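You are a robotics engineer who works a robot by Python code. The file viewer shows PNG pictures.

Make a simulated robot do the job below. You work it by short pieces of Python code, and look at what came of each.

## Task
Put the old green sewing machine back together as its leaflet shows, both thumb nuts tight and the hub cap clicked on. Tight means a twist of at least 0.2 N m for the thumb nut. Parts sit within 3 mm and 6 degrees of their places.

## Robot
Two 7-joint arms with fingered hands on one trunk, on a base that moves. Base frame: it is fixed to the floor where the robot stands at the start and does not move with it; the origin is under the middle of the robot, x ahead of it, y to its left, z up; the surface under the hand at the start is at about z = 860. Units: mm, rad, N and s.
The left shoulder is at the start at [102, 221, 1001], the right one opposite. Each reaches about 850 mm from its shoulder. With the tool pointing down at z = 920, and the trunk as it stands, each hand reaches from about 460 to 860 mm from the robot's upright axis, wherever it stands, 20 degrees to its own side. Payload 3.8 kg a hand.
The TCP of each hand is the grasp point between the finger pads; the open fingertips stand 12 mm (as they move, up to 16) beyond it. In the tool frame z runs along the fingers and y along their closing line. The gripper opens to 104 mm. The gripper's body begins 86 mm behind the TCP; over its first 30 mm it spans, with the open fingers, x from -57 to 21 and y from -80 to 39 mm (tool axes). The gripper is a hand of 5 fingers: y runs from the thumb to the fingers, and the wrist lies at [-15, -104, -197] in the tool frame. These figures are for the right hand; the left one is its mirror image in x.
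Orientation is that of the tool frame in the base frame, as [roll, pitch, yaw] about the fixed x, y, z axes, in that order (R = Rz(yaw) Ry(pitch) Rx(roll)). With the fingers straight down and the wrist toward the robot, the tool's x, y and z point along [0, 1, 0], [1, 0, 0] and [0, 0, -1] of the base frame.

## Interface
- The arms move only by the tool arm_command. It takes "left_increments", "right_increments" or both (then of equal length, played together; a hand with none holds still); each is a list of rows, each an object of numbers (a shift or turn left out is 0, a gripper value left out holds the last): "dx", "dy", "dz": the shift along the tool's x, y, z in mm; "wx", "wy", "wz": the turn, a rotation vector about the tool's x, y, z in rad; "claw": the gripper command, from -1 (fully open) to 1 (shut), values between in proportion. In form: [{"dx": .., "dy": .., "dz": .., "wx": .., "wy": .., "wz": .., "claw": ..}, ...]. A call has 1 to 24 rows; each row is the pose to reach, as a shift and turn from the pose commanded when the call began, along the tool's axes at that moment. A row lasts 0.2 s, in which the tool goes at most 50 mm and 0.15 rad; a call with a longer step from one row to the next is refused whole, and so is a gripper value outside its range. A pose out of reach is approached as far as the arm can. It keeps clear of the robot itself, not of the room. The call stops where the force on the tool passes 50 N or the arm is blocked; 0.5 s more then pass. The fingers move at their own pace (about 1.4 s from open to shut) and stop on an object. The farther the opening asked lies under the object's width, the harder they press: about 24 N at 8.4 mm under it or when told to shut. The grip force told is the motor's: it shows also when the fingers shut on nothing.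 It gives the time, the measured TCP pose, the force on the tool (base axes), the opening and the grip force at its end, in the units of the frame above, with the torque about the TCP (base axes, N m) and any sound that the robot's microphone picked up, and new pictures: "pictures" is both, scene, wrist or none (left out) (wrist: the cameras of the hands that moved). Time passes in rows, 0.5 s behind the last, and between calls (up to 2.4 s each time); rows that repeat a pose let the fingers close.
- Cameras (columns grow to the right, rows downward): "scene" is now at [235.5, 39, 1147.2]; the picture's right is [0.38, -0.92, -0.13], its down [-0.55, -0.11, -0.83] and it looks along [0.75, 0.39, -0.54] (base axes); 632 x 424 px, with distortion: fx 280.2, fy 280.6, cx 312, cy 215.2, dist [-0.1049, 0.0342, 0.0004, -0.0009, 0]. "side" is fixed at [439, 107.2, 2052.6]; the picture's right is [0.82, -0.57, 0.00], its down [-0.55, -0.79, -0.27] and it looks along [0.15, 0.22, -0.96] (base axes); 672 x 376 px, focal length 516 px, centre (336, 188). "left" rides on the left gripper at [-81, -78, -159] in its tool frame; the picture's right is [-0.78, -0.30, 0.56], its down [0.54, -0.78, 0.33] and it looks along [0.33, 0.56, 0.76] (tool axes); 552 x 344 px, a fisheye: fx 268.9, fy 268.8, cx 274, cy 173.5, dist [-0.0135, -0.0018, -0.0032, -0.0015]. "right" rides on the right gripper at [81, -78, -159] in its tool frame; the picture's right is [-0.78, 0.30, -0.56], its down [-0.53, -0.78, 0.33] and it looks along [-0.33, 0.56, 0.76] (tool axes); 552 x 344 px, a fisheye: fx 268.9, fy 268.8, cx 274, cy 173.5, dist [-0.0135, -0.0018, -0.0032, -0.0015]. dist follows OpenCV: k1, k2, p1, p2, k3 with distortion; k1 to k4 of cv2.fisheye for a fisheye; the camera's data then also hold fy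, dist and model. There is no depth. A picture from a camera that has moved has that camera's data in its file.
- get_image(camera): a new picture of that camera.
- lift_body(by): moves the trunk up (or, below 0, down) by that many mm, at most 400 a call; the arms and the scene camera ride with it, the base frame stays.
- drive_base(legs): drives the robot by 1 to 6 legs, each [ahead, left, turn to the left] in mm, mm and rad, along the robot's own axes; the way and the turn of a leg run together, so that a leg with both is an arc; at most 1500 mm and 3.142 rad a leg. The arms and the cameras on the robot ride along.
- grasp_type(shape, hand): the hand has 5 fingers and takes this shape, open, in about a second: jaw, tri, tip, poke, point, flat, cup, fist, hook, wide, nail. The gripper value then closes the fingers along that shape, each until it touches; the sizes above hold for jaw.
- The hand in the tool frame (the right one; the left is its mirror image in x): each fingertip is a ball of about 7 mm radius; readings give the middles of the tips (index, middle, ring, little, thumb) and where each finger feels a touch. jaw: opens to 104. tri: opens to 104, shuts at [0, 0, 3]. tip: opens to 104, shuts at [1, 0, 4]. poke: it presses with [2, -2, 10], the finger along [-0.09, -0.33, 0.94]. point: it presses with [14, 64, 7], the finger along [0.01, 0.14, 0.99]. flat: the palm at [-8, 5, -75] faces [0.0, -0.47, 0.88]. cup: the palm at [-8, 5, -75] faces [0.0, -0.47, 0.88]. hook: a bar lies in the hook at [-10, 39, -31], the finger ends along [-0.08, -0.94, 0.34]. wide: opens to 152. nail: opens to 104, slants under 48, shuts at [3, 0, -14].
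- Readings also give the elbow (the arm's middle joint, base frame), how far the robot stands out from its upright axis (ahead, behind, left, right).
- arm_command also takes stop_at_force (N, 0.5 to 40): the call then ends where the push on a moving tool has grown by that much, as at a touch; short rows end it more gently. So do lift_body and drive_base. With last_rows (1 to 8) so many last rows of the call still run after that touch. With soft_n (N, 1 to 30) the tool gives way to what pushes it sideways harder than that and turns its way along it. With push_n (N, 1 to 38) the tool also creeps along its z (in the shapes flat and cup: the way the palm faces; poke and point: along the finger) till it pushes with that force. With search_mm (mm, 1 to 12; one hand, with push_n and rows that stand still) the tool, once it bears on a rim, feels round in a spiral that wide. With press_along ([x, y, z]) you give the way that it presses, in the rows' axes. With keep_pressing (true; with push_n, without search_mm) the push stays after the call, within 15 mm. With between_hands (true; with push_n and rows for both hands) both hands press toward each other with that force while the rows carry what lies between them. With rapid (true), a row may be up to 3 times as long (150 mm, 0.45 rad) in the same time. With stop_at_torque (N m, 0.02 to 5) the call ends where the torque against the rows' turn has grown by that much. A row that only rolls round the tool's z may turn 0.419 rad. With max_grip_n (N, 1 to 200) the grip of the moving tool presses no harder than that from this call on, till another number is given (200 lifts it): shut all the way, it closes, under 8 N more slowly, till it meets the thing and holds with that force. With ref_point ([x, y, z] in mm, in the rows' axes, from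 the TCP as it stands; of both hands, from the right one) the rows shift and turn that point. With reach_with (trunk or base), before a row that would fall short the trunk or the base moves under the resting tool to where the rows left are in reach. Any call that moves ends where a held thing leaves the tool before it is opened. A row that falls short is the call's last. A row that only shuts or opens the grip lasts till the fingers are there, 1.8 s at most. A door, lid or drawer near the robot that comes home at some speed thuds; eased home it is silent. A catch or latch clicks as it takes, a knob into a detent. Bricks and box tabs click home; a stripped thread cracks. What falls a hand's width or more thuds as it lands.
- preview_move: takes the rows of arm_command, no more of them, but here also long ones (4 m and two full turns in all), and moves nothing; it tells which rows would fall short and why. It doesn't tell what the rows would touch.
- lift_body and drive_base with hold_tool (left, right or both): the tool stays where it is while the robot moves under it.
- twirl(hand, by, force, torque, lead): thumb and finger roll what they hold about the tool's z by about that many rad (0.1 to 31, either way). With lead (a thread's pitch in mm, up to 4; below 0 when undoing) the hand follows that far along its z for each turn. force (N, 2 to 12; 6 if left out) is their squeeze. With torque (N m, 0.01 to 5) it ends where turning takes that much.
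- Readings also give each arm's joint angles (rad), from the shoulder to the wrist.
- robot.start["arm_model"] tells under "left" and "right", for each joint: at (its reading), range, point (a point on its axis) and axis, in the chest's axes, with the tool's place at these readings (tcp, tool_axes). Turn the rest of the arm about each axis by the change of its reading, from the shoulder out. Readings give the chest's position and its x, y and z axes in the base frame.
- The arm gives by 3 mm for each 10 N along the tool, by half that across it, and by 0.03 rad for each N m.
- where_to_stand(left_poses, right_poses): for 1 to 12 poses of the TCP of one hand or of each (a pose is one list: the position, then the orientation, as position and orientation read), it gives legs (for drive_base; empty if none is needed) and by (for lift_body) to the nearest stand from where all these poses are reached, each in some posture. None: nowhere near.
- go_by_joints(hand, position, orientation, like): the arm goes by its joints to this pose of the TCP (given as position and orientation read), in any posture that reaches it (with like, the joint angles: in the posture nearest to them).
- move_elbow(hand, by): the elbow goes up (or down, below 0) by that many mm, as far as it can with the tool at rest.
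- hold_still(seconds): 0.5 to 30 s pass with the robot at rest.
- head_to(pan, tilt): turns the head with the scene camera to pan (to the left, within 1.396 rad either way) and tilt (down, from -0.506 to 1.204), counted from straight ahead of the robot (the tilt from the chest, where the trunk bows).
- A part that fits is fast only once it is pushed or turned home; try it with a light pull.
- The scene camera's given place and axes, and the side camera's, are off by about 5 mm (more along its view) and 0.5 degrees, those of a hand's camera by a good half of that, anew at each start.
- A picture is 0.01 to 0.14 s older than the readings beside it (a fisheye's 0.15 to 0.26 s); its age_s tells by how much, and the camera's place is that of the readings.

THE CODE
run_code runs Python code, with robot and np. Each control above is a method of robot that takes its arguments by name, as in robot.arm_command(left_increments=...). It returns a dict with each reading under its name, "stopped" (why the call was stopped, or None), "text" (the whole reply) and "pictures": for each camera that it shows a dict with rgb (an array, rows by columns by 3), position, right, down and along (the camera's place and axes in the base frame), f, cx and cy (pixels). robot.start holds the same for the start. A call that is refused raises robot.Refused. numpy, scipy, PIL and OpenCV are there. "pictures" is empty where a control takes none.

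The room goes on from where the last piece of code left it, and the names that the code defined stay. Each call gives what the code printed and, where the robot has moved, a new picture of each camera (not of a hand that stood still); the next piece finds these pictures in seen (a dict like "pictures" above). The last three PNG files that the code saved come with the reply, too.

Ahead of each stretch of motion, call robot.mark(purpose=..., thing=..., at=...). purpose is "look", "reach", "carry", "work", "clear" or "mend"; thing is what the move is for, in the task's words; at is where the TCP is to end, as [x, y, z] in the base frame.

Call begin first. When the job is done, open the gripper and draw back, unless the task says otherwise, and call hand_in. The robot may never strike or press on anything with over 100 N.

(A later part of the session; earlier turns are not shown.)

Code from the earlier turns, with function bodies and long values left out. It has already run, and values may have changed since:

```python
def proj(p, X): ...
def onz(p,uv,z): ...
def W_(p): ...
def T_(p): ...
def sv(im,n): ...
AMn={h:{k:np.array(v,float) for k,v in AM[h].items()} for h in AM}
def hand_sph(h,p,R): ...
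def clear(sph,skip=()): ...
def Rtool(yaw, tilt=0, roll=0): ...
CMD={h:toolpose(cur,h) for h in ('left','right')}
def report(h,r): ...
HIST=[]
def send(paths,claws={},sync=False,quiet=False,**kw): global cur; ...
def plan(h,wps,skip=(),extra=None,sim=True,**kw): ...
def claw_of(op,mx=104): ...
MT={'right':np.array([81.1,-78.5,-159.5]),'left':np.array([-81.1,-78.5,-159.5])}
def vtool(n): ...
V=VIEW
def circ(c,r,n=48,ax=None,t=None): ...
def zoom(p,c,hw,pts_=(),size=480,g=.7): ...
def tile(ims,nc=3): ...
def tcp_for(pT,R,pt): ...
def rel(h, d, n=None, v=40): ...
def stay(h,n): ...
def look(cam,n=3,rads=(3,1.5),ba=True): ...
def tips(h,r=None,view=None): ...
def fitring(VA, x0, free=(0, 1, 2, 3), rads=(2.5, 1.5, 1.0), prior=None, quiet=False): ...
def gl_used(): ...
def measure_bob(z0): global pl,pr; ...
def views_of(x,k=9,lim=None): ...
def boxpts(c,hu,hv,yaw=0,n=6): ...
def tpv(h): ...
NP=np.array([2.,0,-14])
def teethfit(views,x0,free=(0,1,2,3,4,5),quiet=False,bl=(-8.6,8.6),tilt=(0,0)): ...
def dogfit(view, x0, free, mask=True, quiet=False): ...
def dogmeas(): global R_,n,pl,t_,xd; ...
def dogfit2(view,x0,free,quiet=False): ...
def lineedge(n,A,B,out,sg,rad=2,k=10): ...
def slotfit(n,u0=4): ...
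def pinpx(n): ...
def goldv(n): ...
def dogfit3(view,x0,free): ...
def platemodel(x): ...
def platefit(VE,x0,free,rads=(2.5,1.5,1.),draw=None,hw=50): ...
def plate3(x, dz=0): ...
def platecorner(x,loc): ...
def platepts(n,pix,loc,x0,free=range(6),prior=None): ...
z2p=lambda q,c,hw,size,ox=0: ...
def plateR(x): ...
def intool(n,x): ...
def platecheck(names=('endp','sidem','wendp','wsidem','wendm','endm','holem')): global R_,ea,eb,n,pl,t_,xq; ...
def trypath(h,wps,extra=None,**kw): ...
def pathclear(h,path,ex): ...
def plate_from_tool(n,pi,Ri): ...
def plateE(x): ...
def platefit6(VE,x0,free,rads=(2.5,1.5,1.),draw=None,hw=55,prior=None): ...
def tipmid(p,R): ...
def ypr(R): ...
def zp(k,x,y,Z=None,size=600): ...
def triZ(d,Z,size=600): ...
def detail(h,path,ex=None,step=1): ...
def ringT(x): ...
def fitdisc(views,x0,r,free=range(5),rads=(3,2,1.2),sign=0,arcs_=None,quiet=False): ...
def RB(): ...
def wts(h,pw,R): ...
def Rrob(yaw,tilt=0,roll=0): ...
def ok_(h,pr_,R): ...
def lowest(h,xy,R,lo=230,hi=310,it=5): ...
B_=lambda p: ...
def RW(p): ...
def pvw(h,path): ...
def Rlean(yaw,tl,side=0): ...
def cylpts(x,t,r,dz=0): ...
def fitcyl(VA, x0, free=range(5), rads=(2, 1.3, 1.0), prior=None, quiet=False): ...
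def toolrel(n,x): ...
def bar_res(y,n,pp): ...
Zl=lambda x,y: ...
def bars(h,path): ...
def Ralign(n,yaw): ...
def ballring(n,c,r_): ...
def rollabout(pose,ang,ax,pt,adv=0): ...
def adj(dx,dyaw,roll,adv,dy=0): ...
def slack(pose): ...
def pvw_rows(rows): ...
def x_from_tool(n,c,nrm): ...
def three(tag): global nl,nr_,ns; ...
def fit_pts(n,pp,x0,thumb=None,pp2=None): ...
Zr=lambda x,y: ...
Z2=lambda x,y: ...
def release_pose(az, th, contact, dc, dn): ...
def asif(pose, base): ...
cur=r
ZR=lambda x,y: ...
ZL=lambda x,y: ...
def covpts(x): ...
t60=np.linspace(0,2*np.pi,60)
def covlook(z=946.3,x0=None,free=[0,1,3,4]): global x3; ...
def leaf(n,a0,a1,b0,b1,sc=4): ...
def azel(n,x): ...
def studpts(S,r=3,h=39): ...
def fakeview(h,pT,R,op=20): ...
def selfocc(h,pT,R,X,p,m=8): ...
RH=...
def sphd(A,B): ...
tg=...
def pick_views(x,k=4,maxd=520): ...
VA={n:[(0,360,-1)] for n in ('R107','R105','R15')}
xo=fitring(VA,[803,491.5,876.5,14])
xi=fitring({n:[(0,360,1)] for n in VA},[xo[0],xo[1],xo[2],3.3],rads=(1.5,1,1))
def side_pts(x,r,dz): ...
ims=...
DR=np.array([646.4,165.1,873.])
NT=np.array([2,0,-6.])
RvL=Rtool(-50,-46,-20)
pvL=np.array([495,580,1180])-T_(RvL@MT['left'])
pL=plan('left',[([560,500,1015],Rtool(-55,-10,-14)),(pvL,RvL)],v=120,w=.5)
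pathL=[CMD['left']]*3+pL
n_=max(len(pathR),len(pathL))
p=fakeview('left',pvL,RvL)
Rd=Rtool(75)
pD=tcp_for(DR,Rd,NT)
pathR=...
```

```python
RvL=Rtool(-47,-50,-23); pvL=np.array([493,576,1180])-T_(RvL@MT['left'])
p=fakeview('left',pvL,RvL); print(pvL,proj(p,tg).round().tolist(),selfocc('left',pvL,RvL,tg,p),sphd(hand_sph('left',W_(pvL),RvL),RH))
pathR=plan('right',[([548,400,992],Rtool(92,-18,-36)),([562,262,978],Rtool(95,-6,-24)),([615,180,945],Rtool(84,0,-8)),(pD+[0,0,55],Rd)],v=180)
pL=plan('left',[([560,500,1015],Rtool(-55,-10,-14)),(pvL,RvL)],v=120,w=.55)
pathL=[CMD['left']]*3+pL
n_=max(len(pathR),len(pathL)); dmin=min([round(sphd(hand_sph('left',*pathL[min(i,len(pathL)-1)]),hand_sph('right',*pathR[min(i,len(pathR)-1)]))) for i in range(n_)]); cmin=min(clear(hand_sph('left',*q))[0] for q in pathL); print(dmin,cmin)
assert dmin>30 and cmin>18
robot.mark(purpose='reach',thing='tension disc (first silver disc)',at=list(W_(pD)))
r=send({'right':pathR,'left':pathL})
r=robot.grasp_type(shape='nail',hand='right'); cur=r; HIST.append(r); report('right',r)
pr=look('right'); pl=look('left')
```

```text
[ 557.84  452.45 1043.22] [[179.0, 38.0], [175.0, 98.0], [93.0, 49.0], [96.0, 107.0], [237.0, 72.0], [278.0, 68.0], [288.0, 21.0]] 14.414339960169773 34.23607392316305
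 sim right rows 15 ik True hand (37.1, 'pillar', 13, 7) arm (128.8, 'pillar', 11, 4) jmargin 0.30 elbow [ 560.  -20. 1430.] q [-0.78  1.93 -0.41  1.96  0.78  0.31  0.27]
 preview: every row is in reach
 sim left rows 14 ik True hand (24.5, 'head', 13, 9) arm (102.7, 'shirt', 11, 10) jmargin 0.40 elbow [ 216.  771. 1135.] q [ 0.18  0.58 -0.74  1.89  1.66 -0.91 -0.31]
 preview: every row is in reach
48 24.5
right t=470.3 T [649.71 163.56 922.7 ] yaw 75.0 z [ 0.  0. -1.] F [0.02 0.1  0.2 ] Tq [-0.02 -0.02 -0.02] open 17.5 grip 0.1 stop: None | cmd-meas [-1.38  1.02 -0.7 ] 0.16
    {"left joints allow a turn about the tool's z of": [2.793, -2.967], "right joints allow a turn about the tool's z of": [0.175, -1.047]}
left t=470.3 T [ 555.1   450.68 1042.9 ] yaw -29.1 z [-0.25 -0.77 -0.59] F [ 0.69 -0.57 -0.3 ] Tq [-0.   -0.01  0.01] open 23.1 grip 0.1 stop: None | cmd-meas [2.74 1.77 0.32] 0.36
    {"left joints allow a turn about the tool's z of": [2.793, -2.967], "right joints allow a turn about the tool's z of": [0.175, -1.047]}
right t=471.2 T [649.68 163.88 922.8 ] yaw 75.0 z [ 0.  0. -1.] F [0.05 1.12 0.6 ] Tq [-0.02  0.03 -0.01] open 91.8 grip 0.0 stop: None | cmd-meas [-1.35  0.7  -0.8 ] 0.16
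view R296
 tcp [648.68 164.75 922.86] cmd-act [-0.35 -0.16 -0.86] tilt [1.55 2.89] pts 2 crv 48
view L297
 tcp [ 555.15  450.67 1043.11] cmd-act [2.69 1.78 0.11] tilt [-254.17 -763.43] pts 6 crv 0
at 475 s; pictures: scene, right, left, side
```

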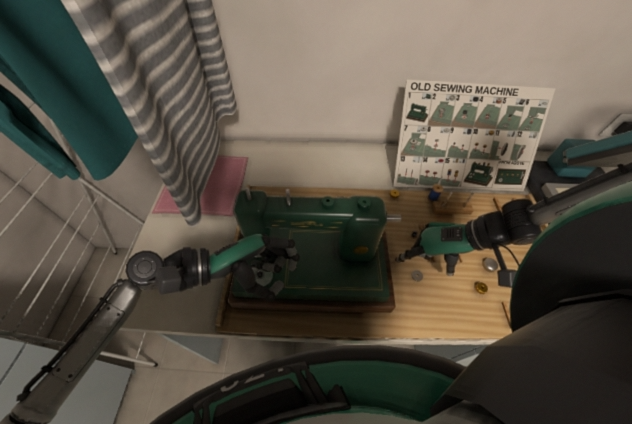

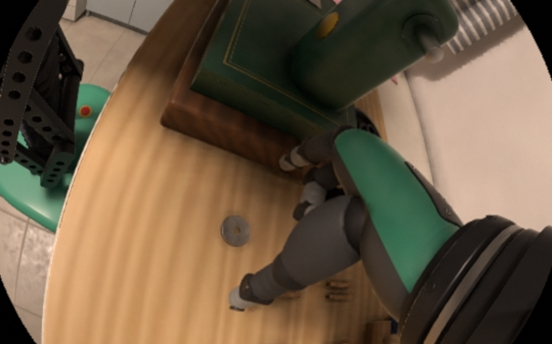

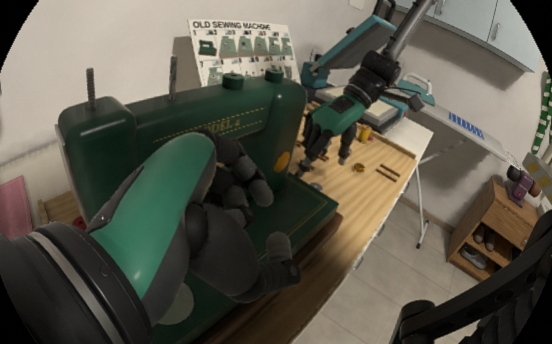

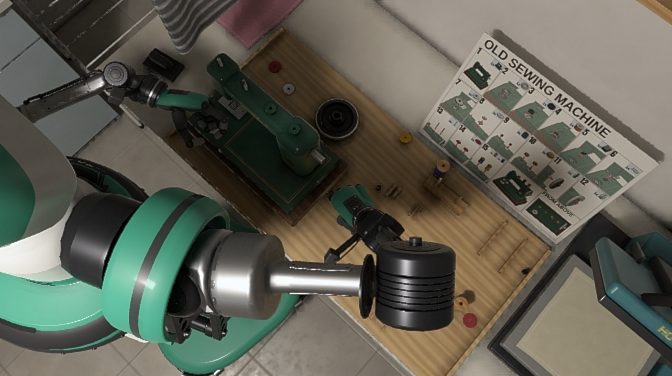

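```python
n=pr['name']
xd=fitring({n:[(0,360,0)]},[646.4,165.1,876.4,14],free=(0,1),rads=(3,2,1.3))
xd2=fitring({n:[(0,360,0)]},xd,free=(0,1,2),rads=(1.3,1))
ims=[zoom(V[n],proj(V[n],W_(xd[:3])),24,pp,size=880,g=.6) for pp in ([side_pts(xd,14,0),side_pts(xd,14,-3.3),side_pts(xd,3.3,0)],[])]
sv(np.hstack(ims),'a.png')
print(cur['right_joint angles'],AMn['right']['range'].tolist(),cur['right_fingertips'])
```

```text
[645.71 164.45 876.4   14.  ] n 90 med 0.34 [('R296', -0.29)]
[643.48 163.16 881.16  14.  ] n 88 med 0.25 [('R296', 0.03)]
[-0.737, 1.92, -0.435, 1.962, 0.721, 0.302, 0.319] [[-1.15192, 2.96706], [-0.40143, 2.56563], [-2.56563, 2.56563], [0.03491, 2.51327], [-2.86234, 2.86234], [-2.00713, 2.00713], [-3.00197, 3.00197]] [[2.7, 58.3, 2.9], [-8.9, -3.6, -43.2], [-25.2, -7.5, -54.9], [-37.1, -7.7, -62.2], [-0.1, -58.0, 1.5]]
at 475 s; pictures: a.png
```

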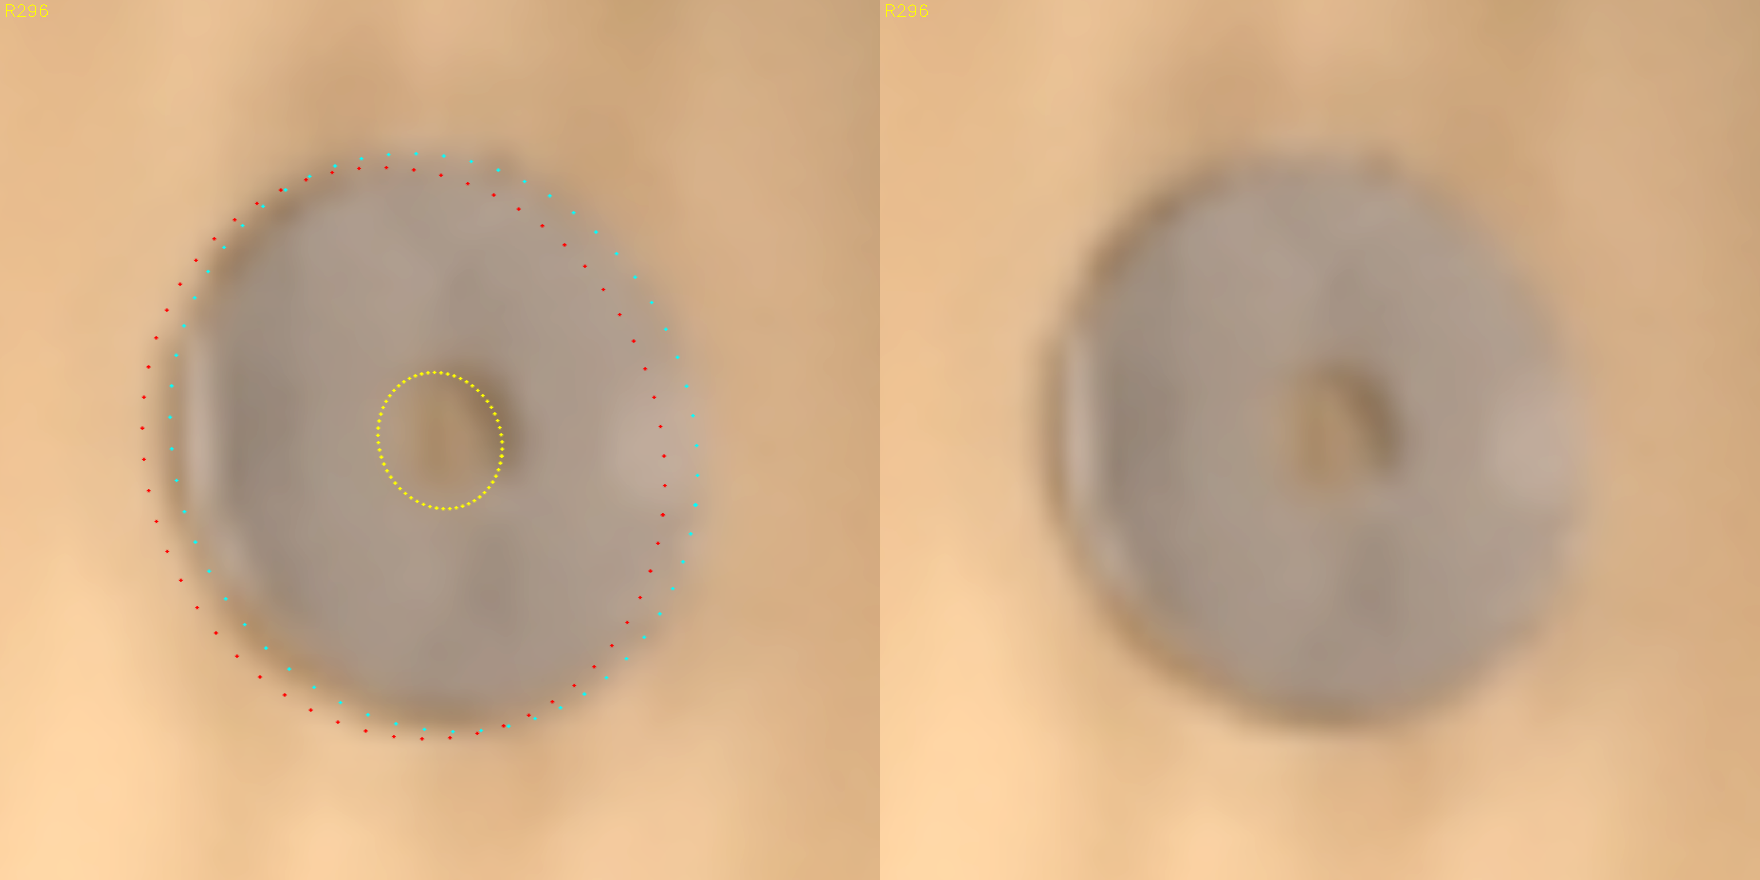

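```python
seen_=set()
for i,r in enumerate(HIST):
    for h in ('left','right'):
        if r.get(h+'_shape')=='nail' and 8<r[h+'_opening']<60:
            key=(h,round(r[h+'_opening']),r[h+'_finger_force']>2)
            if key in seen_: continue
            seen_.add(key); print(i,h,r[h+'_opening'],r[h+'_finger_force'],r[h+'_fingertips'][0],r[h+'_fingertips'][4],r.get(h+'_touch'))
```

```text
5 left 29.1 0.1 [-2.8, 22.1, -12.7] [-1.7, -23.1, -14.7] None
65 left 49.0 0.0 [-1.6, 31.1, -13.3] [-0.9, -31.0, -14.7] None
67 left 37.3 4.9 [-2.3, 24.9, -13.2] [-0.8, -26.8, -15.4] [[-1.5, 20.4, -9.6], None, None, None, [-2.8, -22.8, -9.4]]
69 left 37.7 7.4 [-2.6, 26.3, -13.8] [-1.5, -27.5, -14.9] [[-1.1, 20.4, -14.5], None, None, None, [-2.4, -21.6, -13.7]]
76 left 39.5 2.9 [-0.6, 26.8, -13.2] [-1.1, -27.5, -15.4] [[-0.7, 22.1, -13.9], None, None, None, [-1.3, -21.3, -15.3]]
77 left 52.2 0.1 [0.0, 32.8, -11.3] [0.0, -32.3, -11.2] [None, None, None, None, [4.0, -28.5, -3.0]]
78 left 52.7 0.1 [0.0, 32.8, -11.3] [-0.7, -34.0, -11.9] None
124 left 27.3 0.0 [-2.4, 19.9, -13.6] [-1.6, -20.6, -15.2] None
125 left 28.0 0.0 [-2.1, 20.6, -13.4] [-1.6, -20.6, -15.2] None
127 left 14.5 5.1 [-2.9, 14.2, -14.4] [-3.1, -15.7, -16.1] [[-1.5, 10.4, -11.1], None, None, None, [-3.9, -9.6, -14.4]]
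129 left 14.6 3.1 [-3.4, 13.3, -14.6] [-2.9, -15.1, -14.4] [[-2.0, 8.1, -12.7], None, None, None, [-3.4, -10.9, -15.1]]
134 left 25.2 0.1 [-1.3, 20.5, -12.1] [-2.4, -21.2, -15.0] None
137 left 31.3 0.0 [-2.2, 23.0, -14.6] [-2.2, -23.9, -15.0] None
141 left 31.8 0.2 [-2.2, 23.0, -14.6] [-2.6, -23.3, -16.9] [None, None, [35.6, 23.9, -28.3], None, [3.1, -26.0, -7.9]]
143 left 19.7 4.5 [-2.7, 17.3, -14.9] [-1.7, -18.8, -15.1] [[2.1, 11.5, -7.9], None, None, None, [0.3, -13.9, -7.0]]
144 left 19.2 3.5 [-2.7, 16.9, -13.4] [-3.5, -18.6, -15.1] [[1.5, 11.8, -8.4], None, None, None, [1.2, -13.9, -7.8]]
155 left 26.0 0.0 [-1.7, 20.1, -13.4] [-2.1, -20.2, -14.2] None
190 left 21.8 0.0 [-1.9, 19.7, -12.8] [-2.3, -18.8, -15.3] None
196 left 23.1 0.0 [-2.4, 19.4, -13.1] [-2.0, -18.6, -15.3] None
at 475 s; pictures: none, as the robot has not moved
```

```python
def chroma(n,tag='c'):
    # view whose grey level is log(B/R): silver bright, wood dark
    p=dict(V[n]); a=p['rgb'].astype(float)+4; c=np.log(a[...,2]/a[...,0]); p['rgb']=np.repeat((60*np.exp(1.5*c))[...,None]*3,3,2); V2[n+tag]=p; return p
V2={}
DR=np.array([646.5,164.9,873.])
e=np.array([-0.35,-0.16,-0.86])
pg=tcp_for(DR+[0,0,4],Rd,NT)+e
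path=plan('right',[(pg,Rd)],v=60,ramp=.5); print(len(path))
r=send({'right':path},{'right':claw_of(38)})
pr=look('right',ba=False); n=pr['name']
xd=fitring({n:[(0,360,0)]},[646.5,164.9,876.4,14],free=(0,1),rads=(2,1.3))
tp=tips('right',view=n)[[0,4]]; print(tp,tp.mean(0),r['right_fingertips'])
ims=[zoom(V[n],proj(V[n],W_(xd[:3])),45,pp,size=880,g=.6) for pp in ([side_pts(xd,14,0),side_pts(xd,14,-3.3),side_pts(xd,3.3,0),np.array([W_(q) for q in tp])],[])]
sv(np.hstack(ims),'a.png')
```

```text
sim right rows 7 ik False hand (16.1, 'table', 24, 6) arm (176.3, 'shaft', 11, 4) jmargin 0.01 elbow [ 535.  -43. 1374.] q [-1.14  1.72  0.    1.84  0.34  0.23  0.56]
 preview: every row is in reach
7
right t=479.5 T [647.15 163.12 870.8 ] yaw 75.0 z [ 0.  0. -1.] F [0.   0.92 0.5 ] Tq [-0.01  0.   -0.01] open 37.3 grip 0.1 stop: None | cmd-meas [ 0.93  1.1  -0.66] 0.16
    {"right joints allow a turn about the tool's z of": [3.491, -4.014]}
view R298
 tcp [647.65 164.17 870.83] cmd-act [ 0.43  0.05 -0.69] tilt [0.62 3.27] pts 1 crv 32
[646.67 165.55 876.4   14.  ] n 88 med 0.35 [('R298', -0.11)]
[[652.29 187.31 884.81]
 [638.86 138.62 885.34]] [645.57 162.97 885.07] [[1.5, 23.6, -13.9], [-9.3, -3.9, -48.4], [-25.3, -6.6, -56.3], [-36.2, -7.9, -62.9], [1.9, -26.9, -14.6]]
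at 479 s; pictures: scene, right, side, a.png
```

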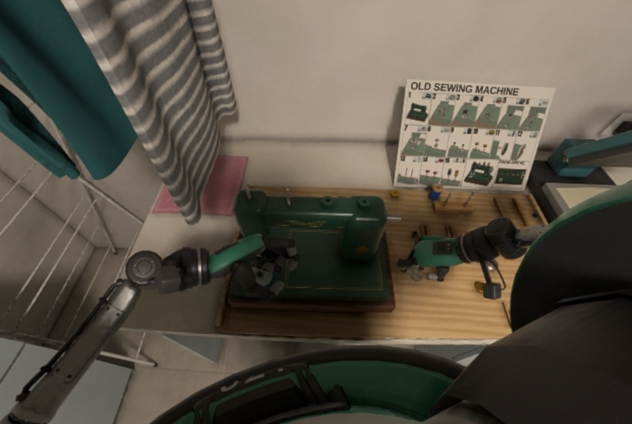

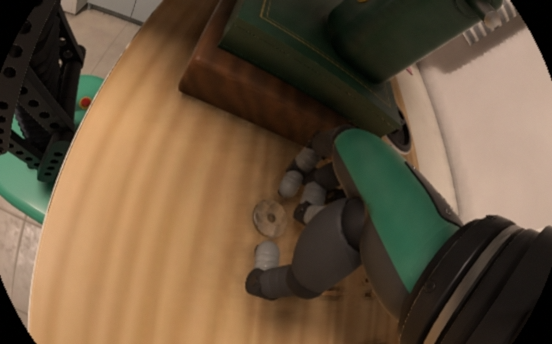

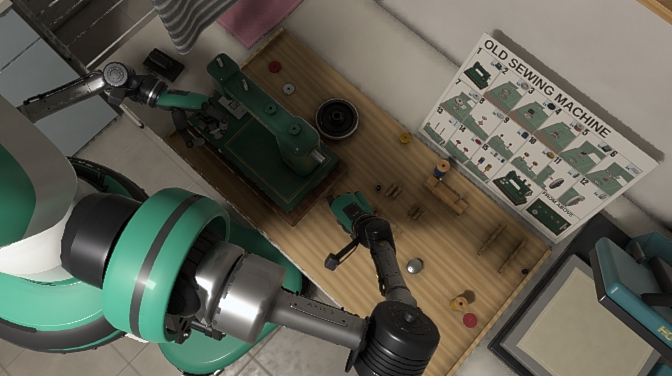

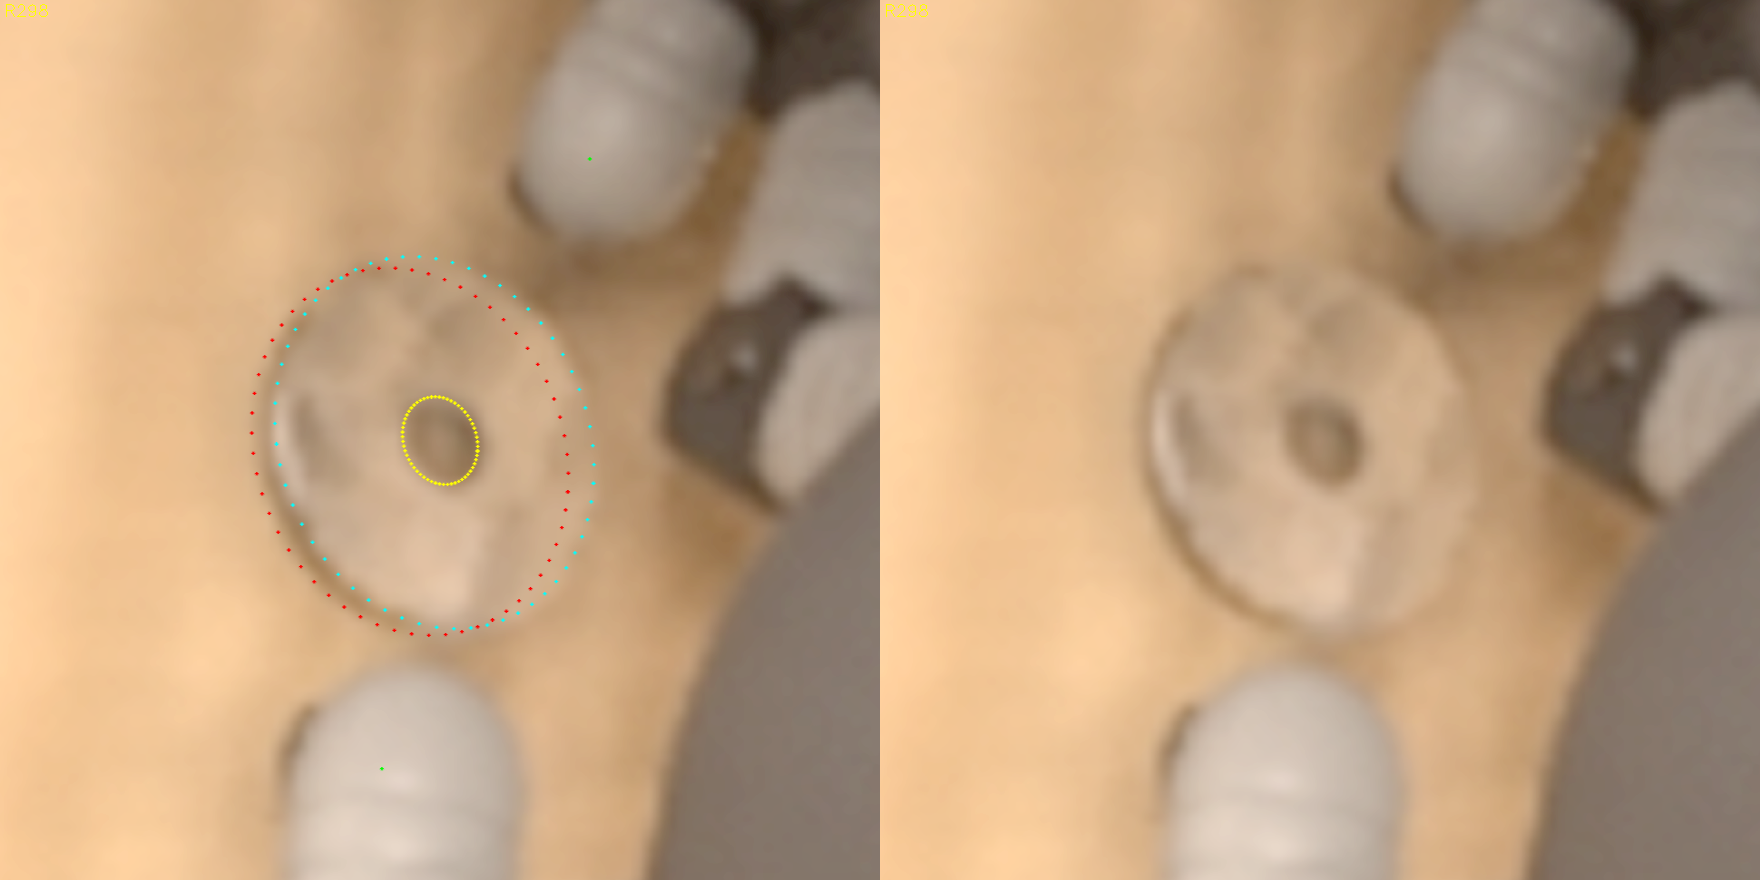

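```python
n=pr['name']; c=proj(V[n],W_(xd[:3])); sc=880/90
def unz(px,c=None,hw=45,size=880): return np.array(c)-hw+np.array(px)*(2*hw/size)
vt=np.array([T_(onz(V[n],unz(q,c),z)) for q,z in (((612,140),884.9),((405,776),885.4))]); print(vt,vt.mean(0))
d=np.r_[xd[:2]+[0.15,0]-vt.mean(0)[:2],0]; print(d)
d=np.r_[0.75*d[:2],-2.0]
r=send({'right':rel('right',d,n=2)+[rel('right',d,n=1)[0]]*3},push_n=3,sync=False)
print(r.get('right_touch'))
CMD['right']=(W_(np.r_[T_(CMD['right'][0])[:2],T_(r['right_position'])[2]-0.7]),CMD['right'][1])
r=send({'right':stay('right',5)},{'right':1.0},push_n=3,max_grip_n=6)
print(r['right_fingertips'][0],r['right_fingertips'][4])
pr=look('right',ba=False); n=pr['name']
sv(zoom(V[n],proj(V[n],W_(xd[:3])),45,[],size=880,g=.6),'a.png')
```

```text
[[654.19 189.41 884.9 ]
 [640.7  138.41 885.4 ]] [647.45 163.91 885.15]
[-0.63  1.64  0.  ]
right t=480.8 T [646.94 166.25 866.1 ] yaw 75.0 z [ 0.  0. -1.] F [0.09 0.39 2.  ] Tq [ 0.02 -0.04  0.02] open 37.7 grip 0.1 stop: None | cmd-meas [ 0.67 -0.79  2.04] 0.27
    {'left_mean force': [-0.1, 0.0, 0.0], 'right_mean force': [-0.24, -0.29, 0.58], 'right_touch': [[5.0, 21.8, -7.2], None, None, None, None], "right joints allow a turn about the tool's z of": [3.491, -4.014]}
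[[5.0, 21.8, -7.2], None, None, None, None]
right t=483.0 T [646.68 166.   865.5 ] yaw 75.0 z [ 0.  0. -1.] F [ 0.03 -1.24  4.  ] Tq [-0.02  0.    0.01] open 23.2 grip 5.6 stop: None | cmd-meas [ 0.93 -0.54 -0.1 ] 0.16
    {'left_mean force': [-0.12, -0.07, -0.16], 'right_mean force': [0.29, -0.38, 3.83], 'right_touch': [[0.5, 13.0, -8.4], None, None, None, [1.5, -14.6, -10.1]], "right joints allow a turn about the tool's z of": [3.491, -4.014]}
[3.0, 17.8, -14.1] [2.6, -20.1, -14.8]
view R299
 tcp [647.13 165.87 865.49] cmd-act [ 0.48 -0.42 -0.09] tilt [1.39 2.91] pts 0 crv 29
at 483 s; pictures: scene, right, side, a.png
```

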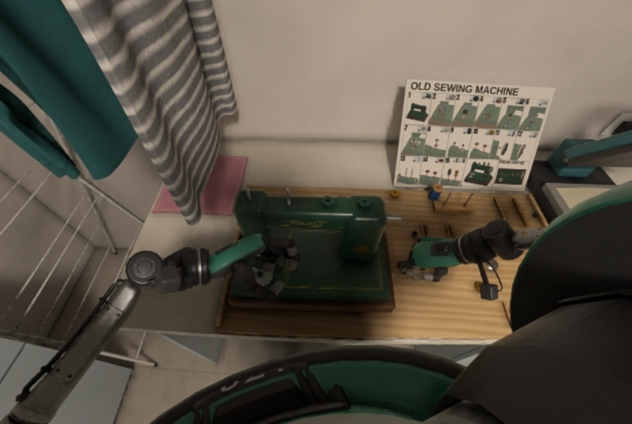

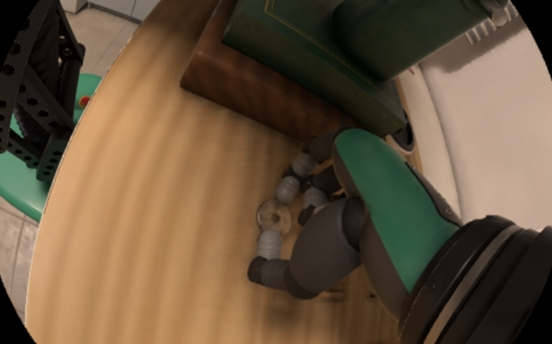

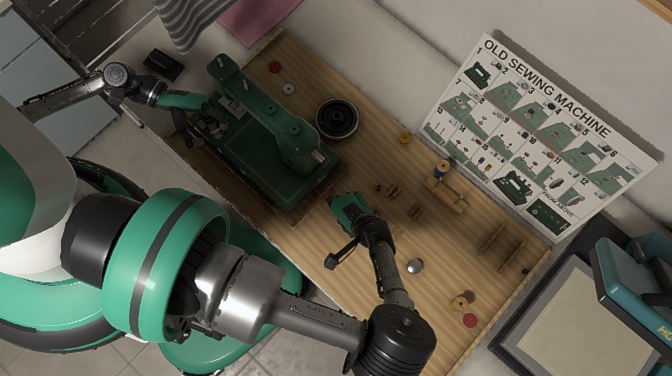

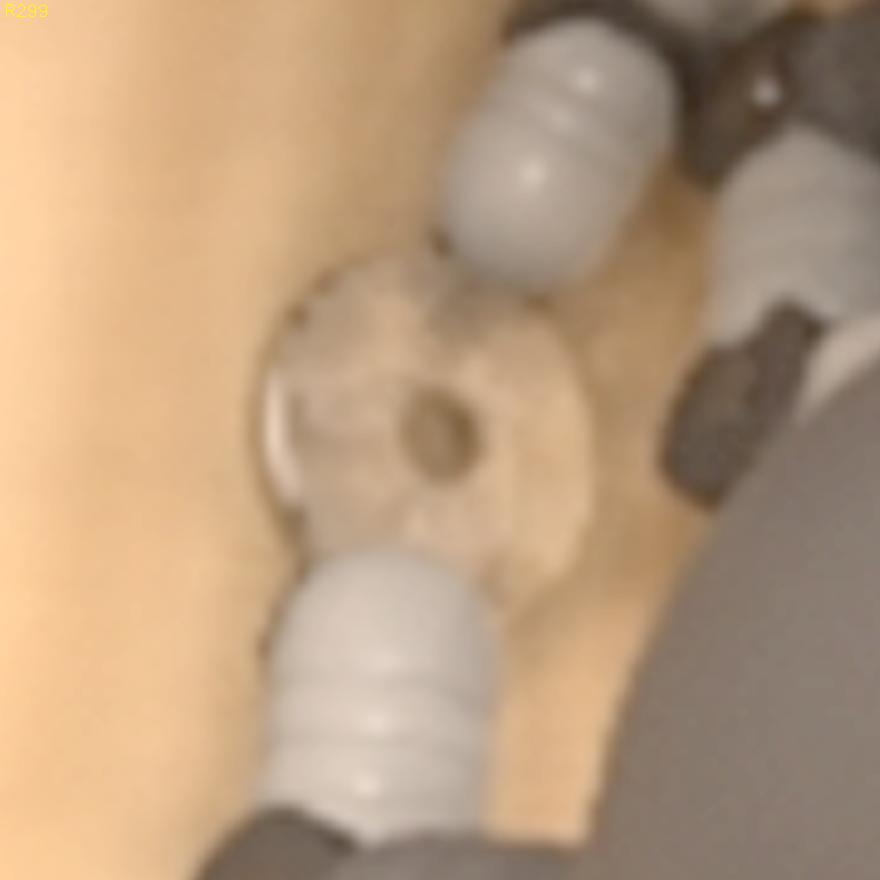

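```python
robot.mark(purpose='carry',thing='tension disc (first silver disc)',at=list(W_(tcp_for([678.3,461,1105],Rtool(95),NT))))
R299=pr
r=send({'right':rel('right',[0,0,32],n=4)})
print(r['right_fingertips'][0],r['right_fingertips'][4])
pr=look('right',ba=False); n=pr['name']; cR=proj(R299,W_(xd[:3]))
sv(np.hstack([zoom(q,cR,45,[],size=880,g=.6) for q in (R299,pr)]),'a.png')
```

```text
right t=484.3 T [647.42 165.21 896.6 ] yaw 75.0 z [ 0.  0. -1.] F [-1.    0.12  0.  ] Tq [ 0.    0.02 -0.02] open 22.6 grip 6.0 stop: None | cmd-meas [0.19 0.24 0.8 ] 0.19
    {'right_touch': [[-1.3, 12.9, -8.0], None, None, None, [0.0, -13.6, -7.7]], "right joints allow a turn about the tool's z of": [0.0, -0.349]}
[3.0, 17.8, -14.1] [2.6, -20.1, -14.8]
view R300
 tcp [646.67 165.79 896.37] cmd-act [ 0.94 -0.34  1.03] tilt [2.19 3.53] pts 1 crv 41
at 484 s; pictures: scene, right, side, a.png
```

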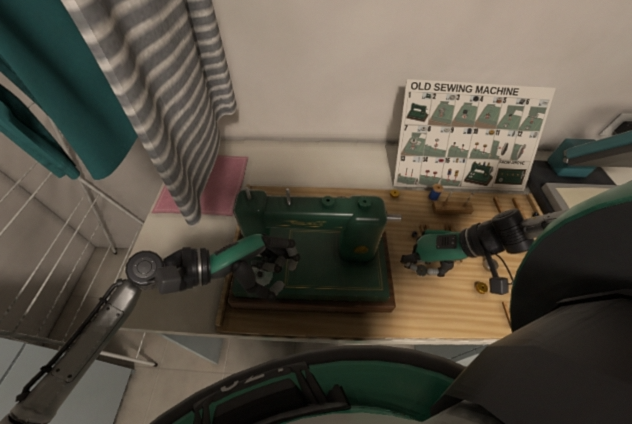

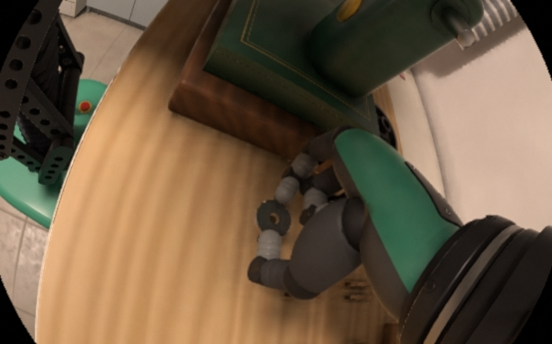

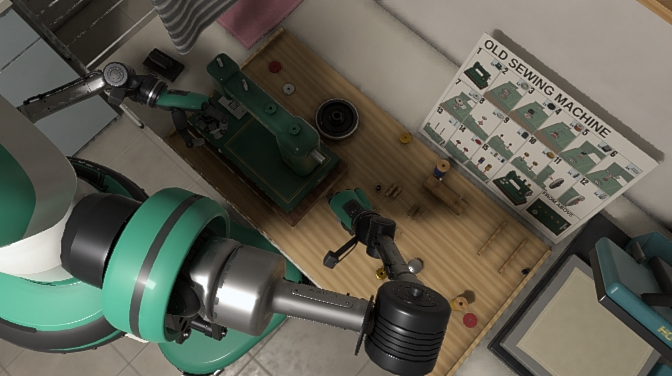

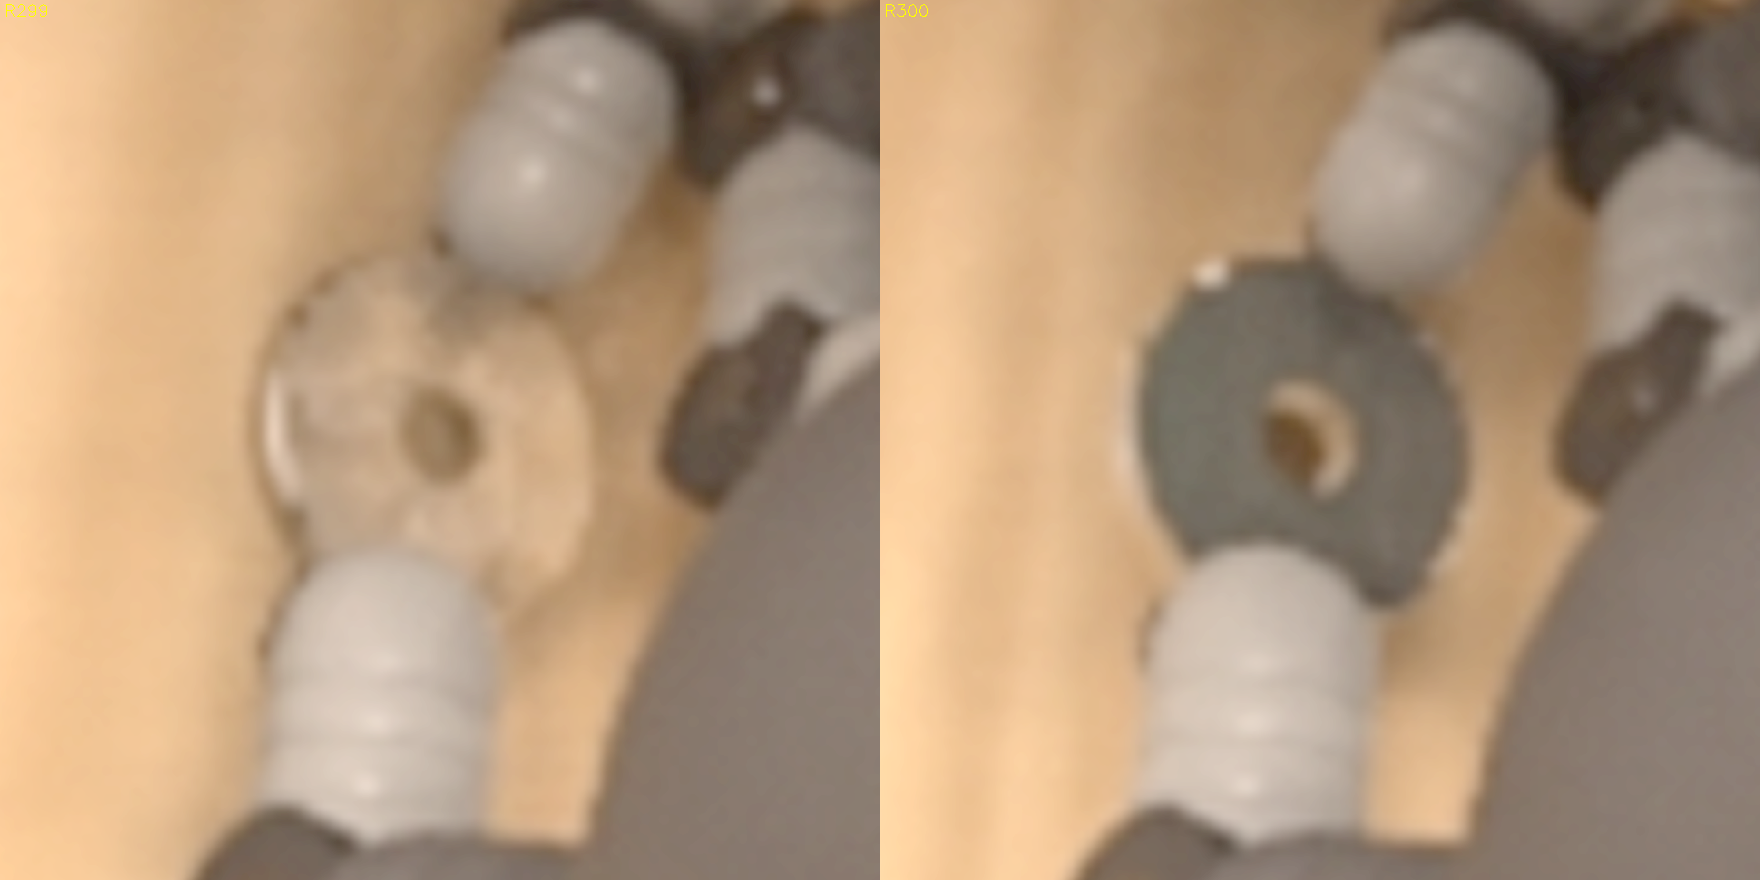

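```python
t_,R_=vtool(n); x0=x_from_tool(n,[1.5,-0.5,-10.5],[0,0,-1])
xh=fitcyl({n:[(14,0,'all',1)]},x0,free=[0,1],rads=(3,2,1.3,1))
xh2=fitcyl({n:[(14,0,'all',1),(3.4,0,'far',-1)]},xh,free=[0,1,3,4],rads=(1.3,1))
xh3=fitcyl({n:[(14,0,'all',1),(3.4,0,'far',-1)]},xh,free=[0,1,2,3,4],rads=(1.3,1))
print(toolrel(n,xh),toolrel(n,xh2),toolrel(n,xh3))
sv(zoom(pr,cR,30,[cylpts(xh2,t60,14,0),cylpts(xh2,t60,14,-3.3),cylpts(xh2,t60,3.4,0),cylpts(xh2,t60,3.4,-3.3)],size=880,g=.6),'a.png')
S2=np.array([678.3,461.0,1135.5]); S1=np.array([678.3,530.0,1136.5])
Rs=Rtool(90); DB=toolrel(n,xh2)[0]+[0,0,3.3]; print('disc bottom centre in tool',DB)
ex=[list(DB-[0,0,1.6])+[14]]
pS=tcp_for(S2+[0,0,14],Rs,DB)
pathR=plan('right',[([670,160,1010],Rtool(82)),([700,195,1135],Rs),([695,290,1170],Rs),([682,420,1162],Rs),(pS,Rs)],v=170,extra=ex,blend=40); detail('right',pathR,ex)
LH=hand_sph('left',*CMD['left']); print(min(sphd(hand_sph('right',*q),LH) for q in pathR))
```

```text
[645.32 165.21 906.87   0.2   -0.13] n 65 med 0.30 [-0.02]
[645.83 165.09 906.87  -1.03  -3.49] n 81 med 0.21 [-0.05, -0.2]
[648.1  166.99 902.95  -0.09  -5.18] n 92 med 0.36 [0.03, -0.68]
(array([  1.15,  -0.86, -10.5 ]), array([ 0.,  0., -1.])) (array([  0.62,  -0.85, -10.5 ]), array([ 0.06,  0.01, -1.  ])) (array([-1.08,  1.55, -6.56]), array([ 0.09, -0.02, -1.  ]))
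disc bottom centre in tool [ 0.62 -0.85 -7.2 ]
 sim right rows 18 ik True hand (1.1, 'stud2', 28, 17) arm (181.7, 'shaft', 11, 0) jmargin 0.01 elbow [ 599.  131. 1559.] q [-0.67  2.56  0.38  2.13 -0.29  0.24  2.13]
 preview: every row is in reach
0 [649. 165. 905.] (33.0, 'plinth', 15) (27.5, 'table') (181.7, 'shaft') [-0.56  1.71 -0.5   1.91 -0.05  0.24  0.94] m0.59 dsw 451 
1 [653. 164. 927.] (47.7, 'bed', 15) (49.3, 'table') (188.3, 'shaft') [-0.46  1.79 -0.6   1.95  0.04  0.27  0.89] m0.56 dsw 443 
2 [660. 162. 959.] (49.1, 'shaft', 10) (80.4, 'plinth') (201.5, 'shaft') [-0.36  1.91 -0.67  2.    0.1   0.32  0.88] m0.51 dsw 433 
3 [666. 161. 992.] (45.3, 'shaft', 14) (91.3, 'shaft') (218.3, 'shaft') [-0.3   2.01 -0.7   2.04  0.13  0.39  0.89] m0.47 dsw 425 
4 [ 673.  165. 1024.] (36.1, 'shaft', 15) (75.2, 'shaft') (234.7, 'shaft') [-0.26  2.12 -0.7   2.07  0.15  0.45  0.92] m0.44 dsw 418 
5 [ 681.  173. 1055.] (33.3, 'shaft', 15) (64.1, 'shaft') (250.3, 'shaft') [-0.23  2.21 -0.67  2.1   0.16  0.51  0.96] m0.36 dsw 411 
6 [ 688.  181. 1087.] (49.7, 'shaft', 15) (60.3, 'shaft') (267.9, 'shaft') [-0.2   2.3  -0.64  2.11  0.17  0.58  1.01] m0.27 dsw 408 
7 [ 695.  192. 1117.] (67.7, 'pillar', 15) (68.8, 'shaft') (284.5, 'pillar') [-0.17  2.37 -0.6   2.11  0.18  0.65  1.05] m0.19 dsw 406 
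8 [ 699.  211. 1139.] (73.4, 'pillar', 15) (75.3, 'shaft') (289.3, 'pillar') [-0.16  2.43 -0.54  2.13  0.2   0.67  1.11] m0.14 dsw 399 
9 [ 698.  241. 1152.] (73.7, 'boss2', 15) (64.2, 'pillar') (284.4, 'pillar') [-0.17  2.47 -0.45  2.17  0.23  0.64  1.17] m0.09 dsw 386 
10 [ 696.  272. 1163.] (76.3, 'boss2', 15) (60.3, 'pillar') (279.9, 'pillar') [-0.19  2.51 -0.36  2.2   0.26  0.6   1.23] m0.05 dsw 374 
11 [ 693.  304. 1168.] (81.5, 'boss2', 15) (53.2, 'boss2') (272.7, 'boss2') [-0.23  2.54 -0.25  2.21  0.29  0.55  1.28] m0.02 dsw 364 
12 [ 690.  337. 1167.] (74.6, 'boss2', 24) (50.9, 'boss2') (260.0, 'boss2') [-0.29  2.56 -0.13  2.22  0.3   0.48  1.36] m0.01 dsw 356 
13 [ 687.  371. 1165.] (70.6, 'stud2', 15) (49.5, 'boss1') (248.8, 'boss2') [-0.36  2.56 -0.    2.22  0.25  0.41  1.48] m0.01 dsw 351 
14 [ 684.  404. 1162.] (52.9, 'stud2', 15) (45.9, 'boss1') (239.9, 'boss2') [-0.45  2.56  0.13  2.2   0.14  0.35  1.64] m0.01 dsw 350 
15 [ 681.  435. 1154.] (43.4, 'stud2', 15) (22.8, 'stud2') (229.2, 'boss2') [-0.56  2.56  0.26  2.17 -0.03  0.29  1.85] m0.01 dsw 352 
16 [ 679.  455. 1145.] (39.5, 'stud2', 17) (4.8, 'stud2') (220.1, 'boss2') [-0.64  2.56  0.35  2.14 -0.21  0.25  2.05] m0.01 dsw 355 
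17 [ 679.  462. 1142.] (33.7, 'stud2', 24) (1.1, 'stud2') (216.8, 'boss2') [-0.67  2.56  0.38  2.13 -0.29  0.24  2.13] m0.01 dsw 357 
80.65389882223383
at 484 s; pictures: scene, side, a.png
```

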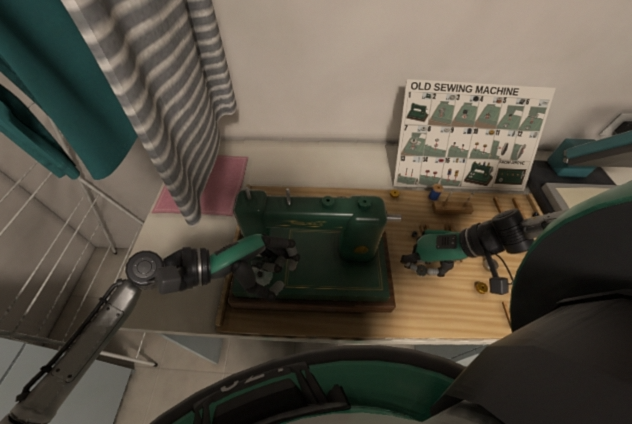

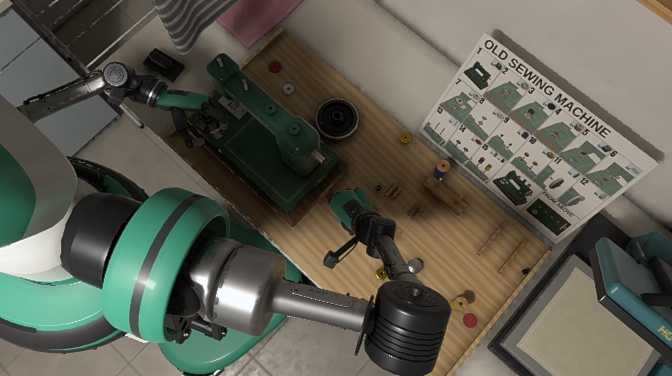

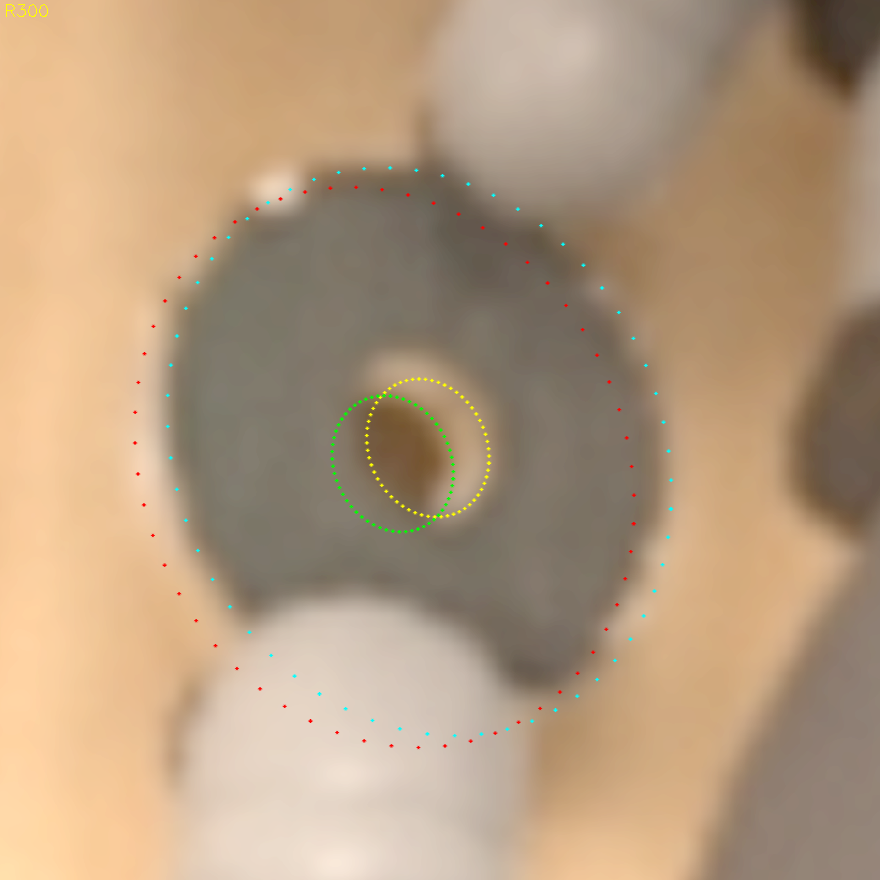

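```python
r=send({'right':pathR})
print(r['right_joint angles'],T_(r['right_elbow']))
pr=look('right'); pl=look('left')
def show2(pr,pl,c,hwR=40,hwL=30,ptsR=(),ptsL=(),fn='a.png',g=.6):
    ims=[zoom(q,proj(q,W_(c)),hw,pp,size=880,g=g) for q,hw,pp in ((pr,hwR,ptsR),(pl,hwL,ptsL),(pr,hwR,()),(pl,hwL,()))]
    sv(tile(ims,2),fn)
def studp(S,r=2.5,h=39): return np.vstack([circ(W_(S),r,t=t60[::3]),[W_(S-[0,0,k]) for k in range(0,h+1,3)]])
xh=x_from_tool(pr['name'],DB-[0,0,3.3],[0,0,-1]); print(xh)
pp=[cylpts(xh,t60,14,0),cylpts(xh,t60,14,-3.3),cylpts(xh,t60[::2],3.5,0),studp(S2)]
show2(pr,pl,S2+[0,0,2],40,40,pp,pp)
```

```text
right t=488.4 T [ 678.78  461.53 1141.5 ] yaw 90.1 z [-0. -0. -1.] F [ 0.54 -0.33 -0.1 ] Tq [-0.01 -0.01 -0.01] open 22.6 grip 5.7 stop: None | cmd-meas [0.14 0.32 0.8 ] 0.22
    {'right_touch': [[-1.6, 12.4, -8.2], None, None, None, [0.6, -13.6, -7.8]], "right joints allow a turn about the tool's z of": [0.0, -1.222]}
[-0.682, 2.546, 0.396, 2.124, -0.356, 0.248, 2.187] [ 601.6   125.58 1556.4 ]
view R301
 tcp [ 678.58  462.31 1142.05] cmd-act [ 0.34 -0.46  0.25] tilt [-0.32 -2.63] pts 1 crv 0
view L302
 tcp [ 555.17  450.39 1043.18] cmd-act [2.67 2.06 0.04] tilt [-253.99 -763.91] pts 4 crv 0
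[ 677.96  461.49 1152.55   -0.15    0.02]
at 488 s; pictures: scene, right, side, a.png
```

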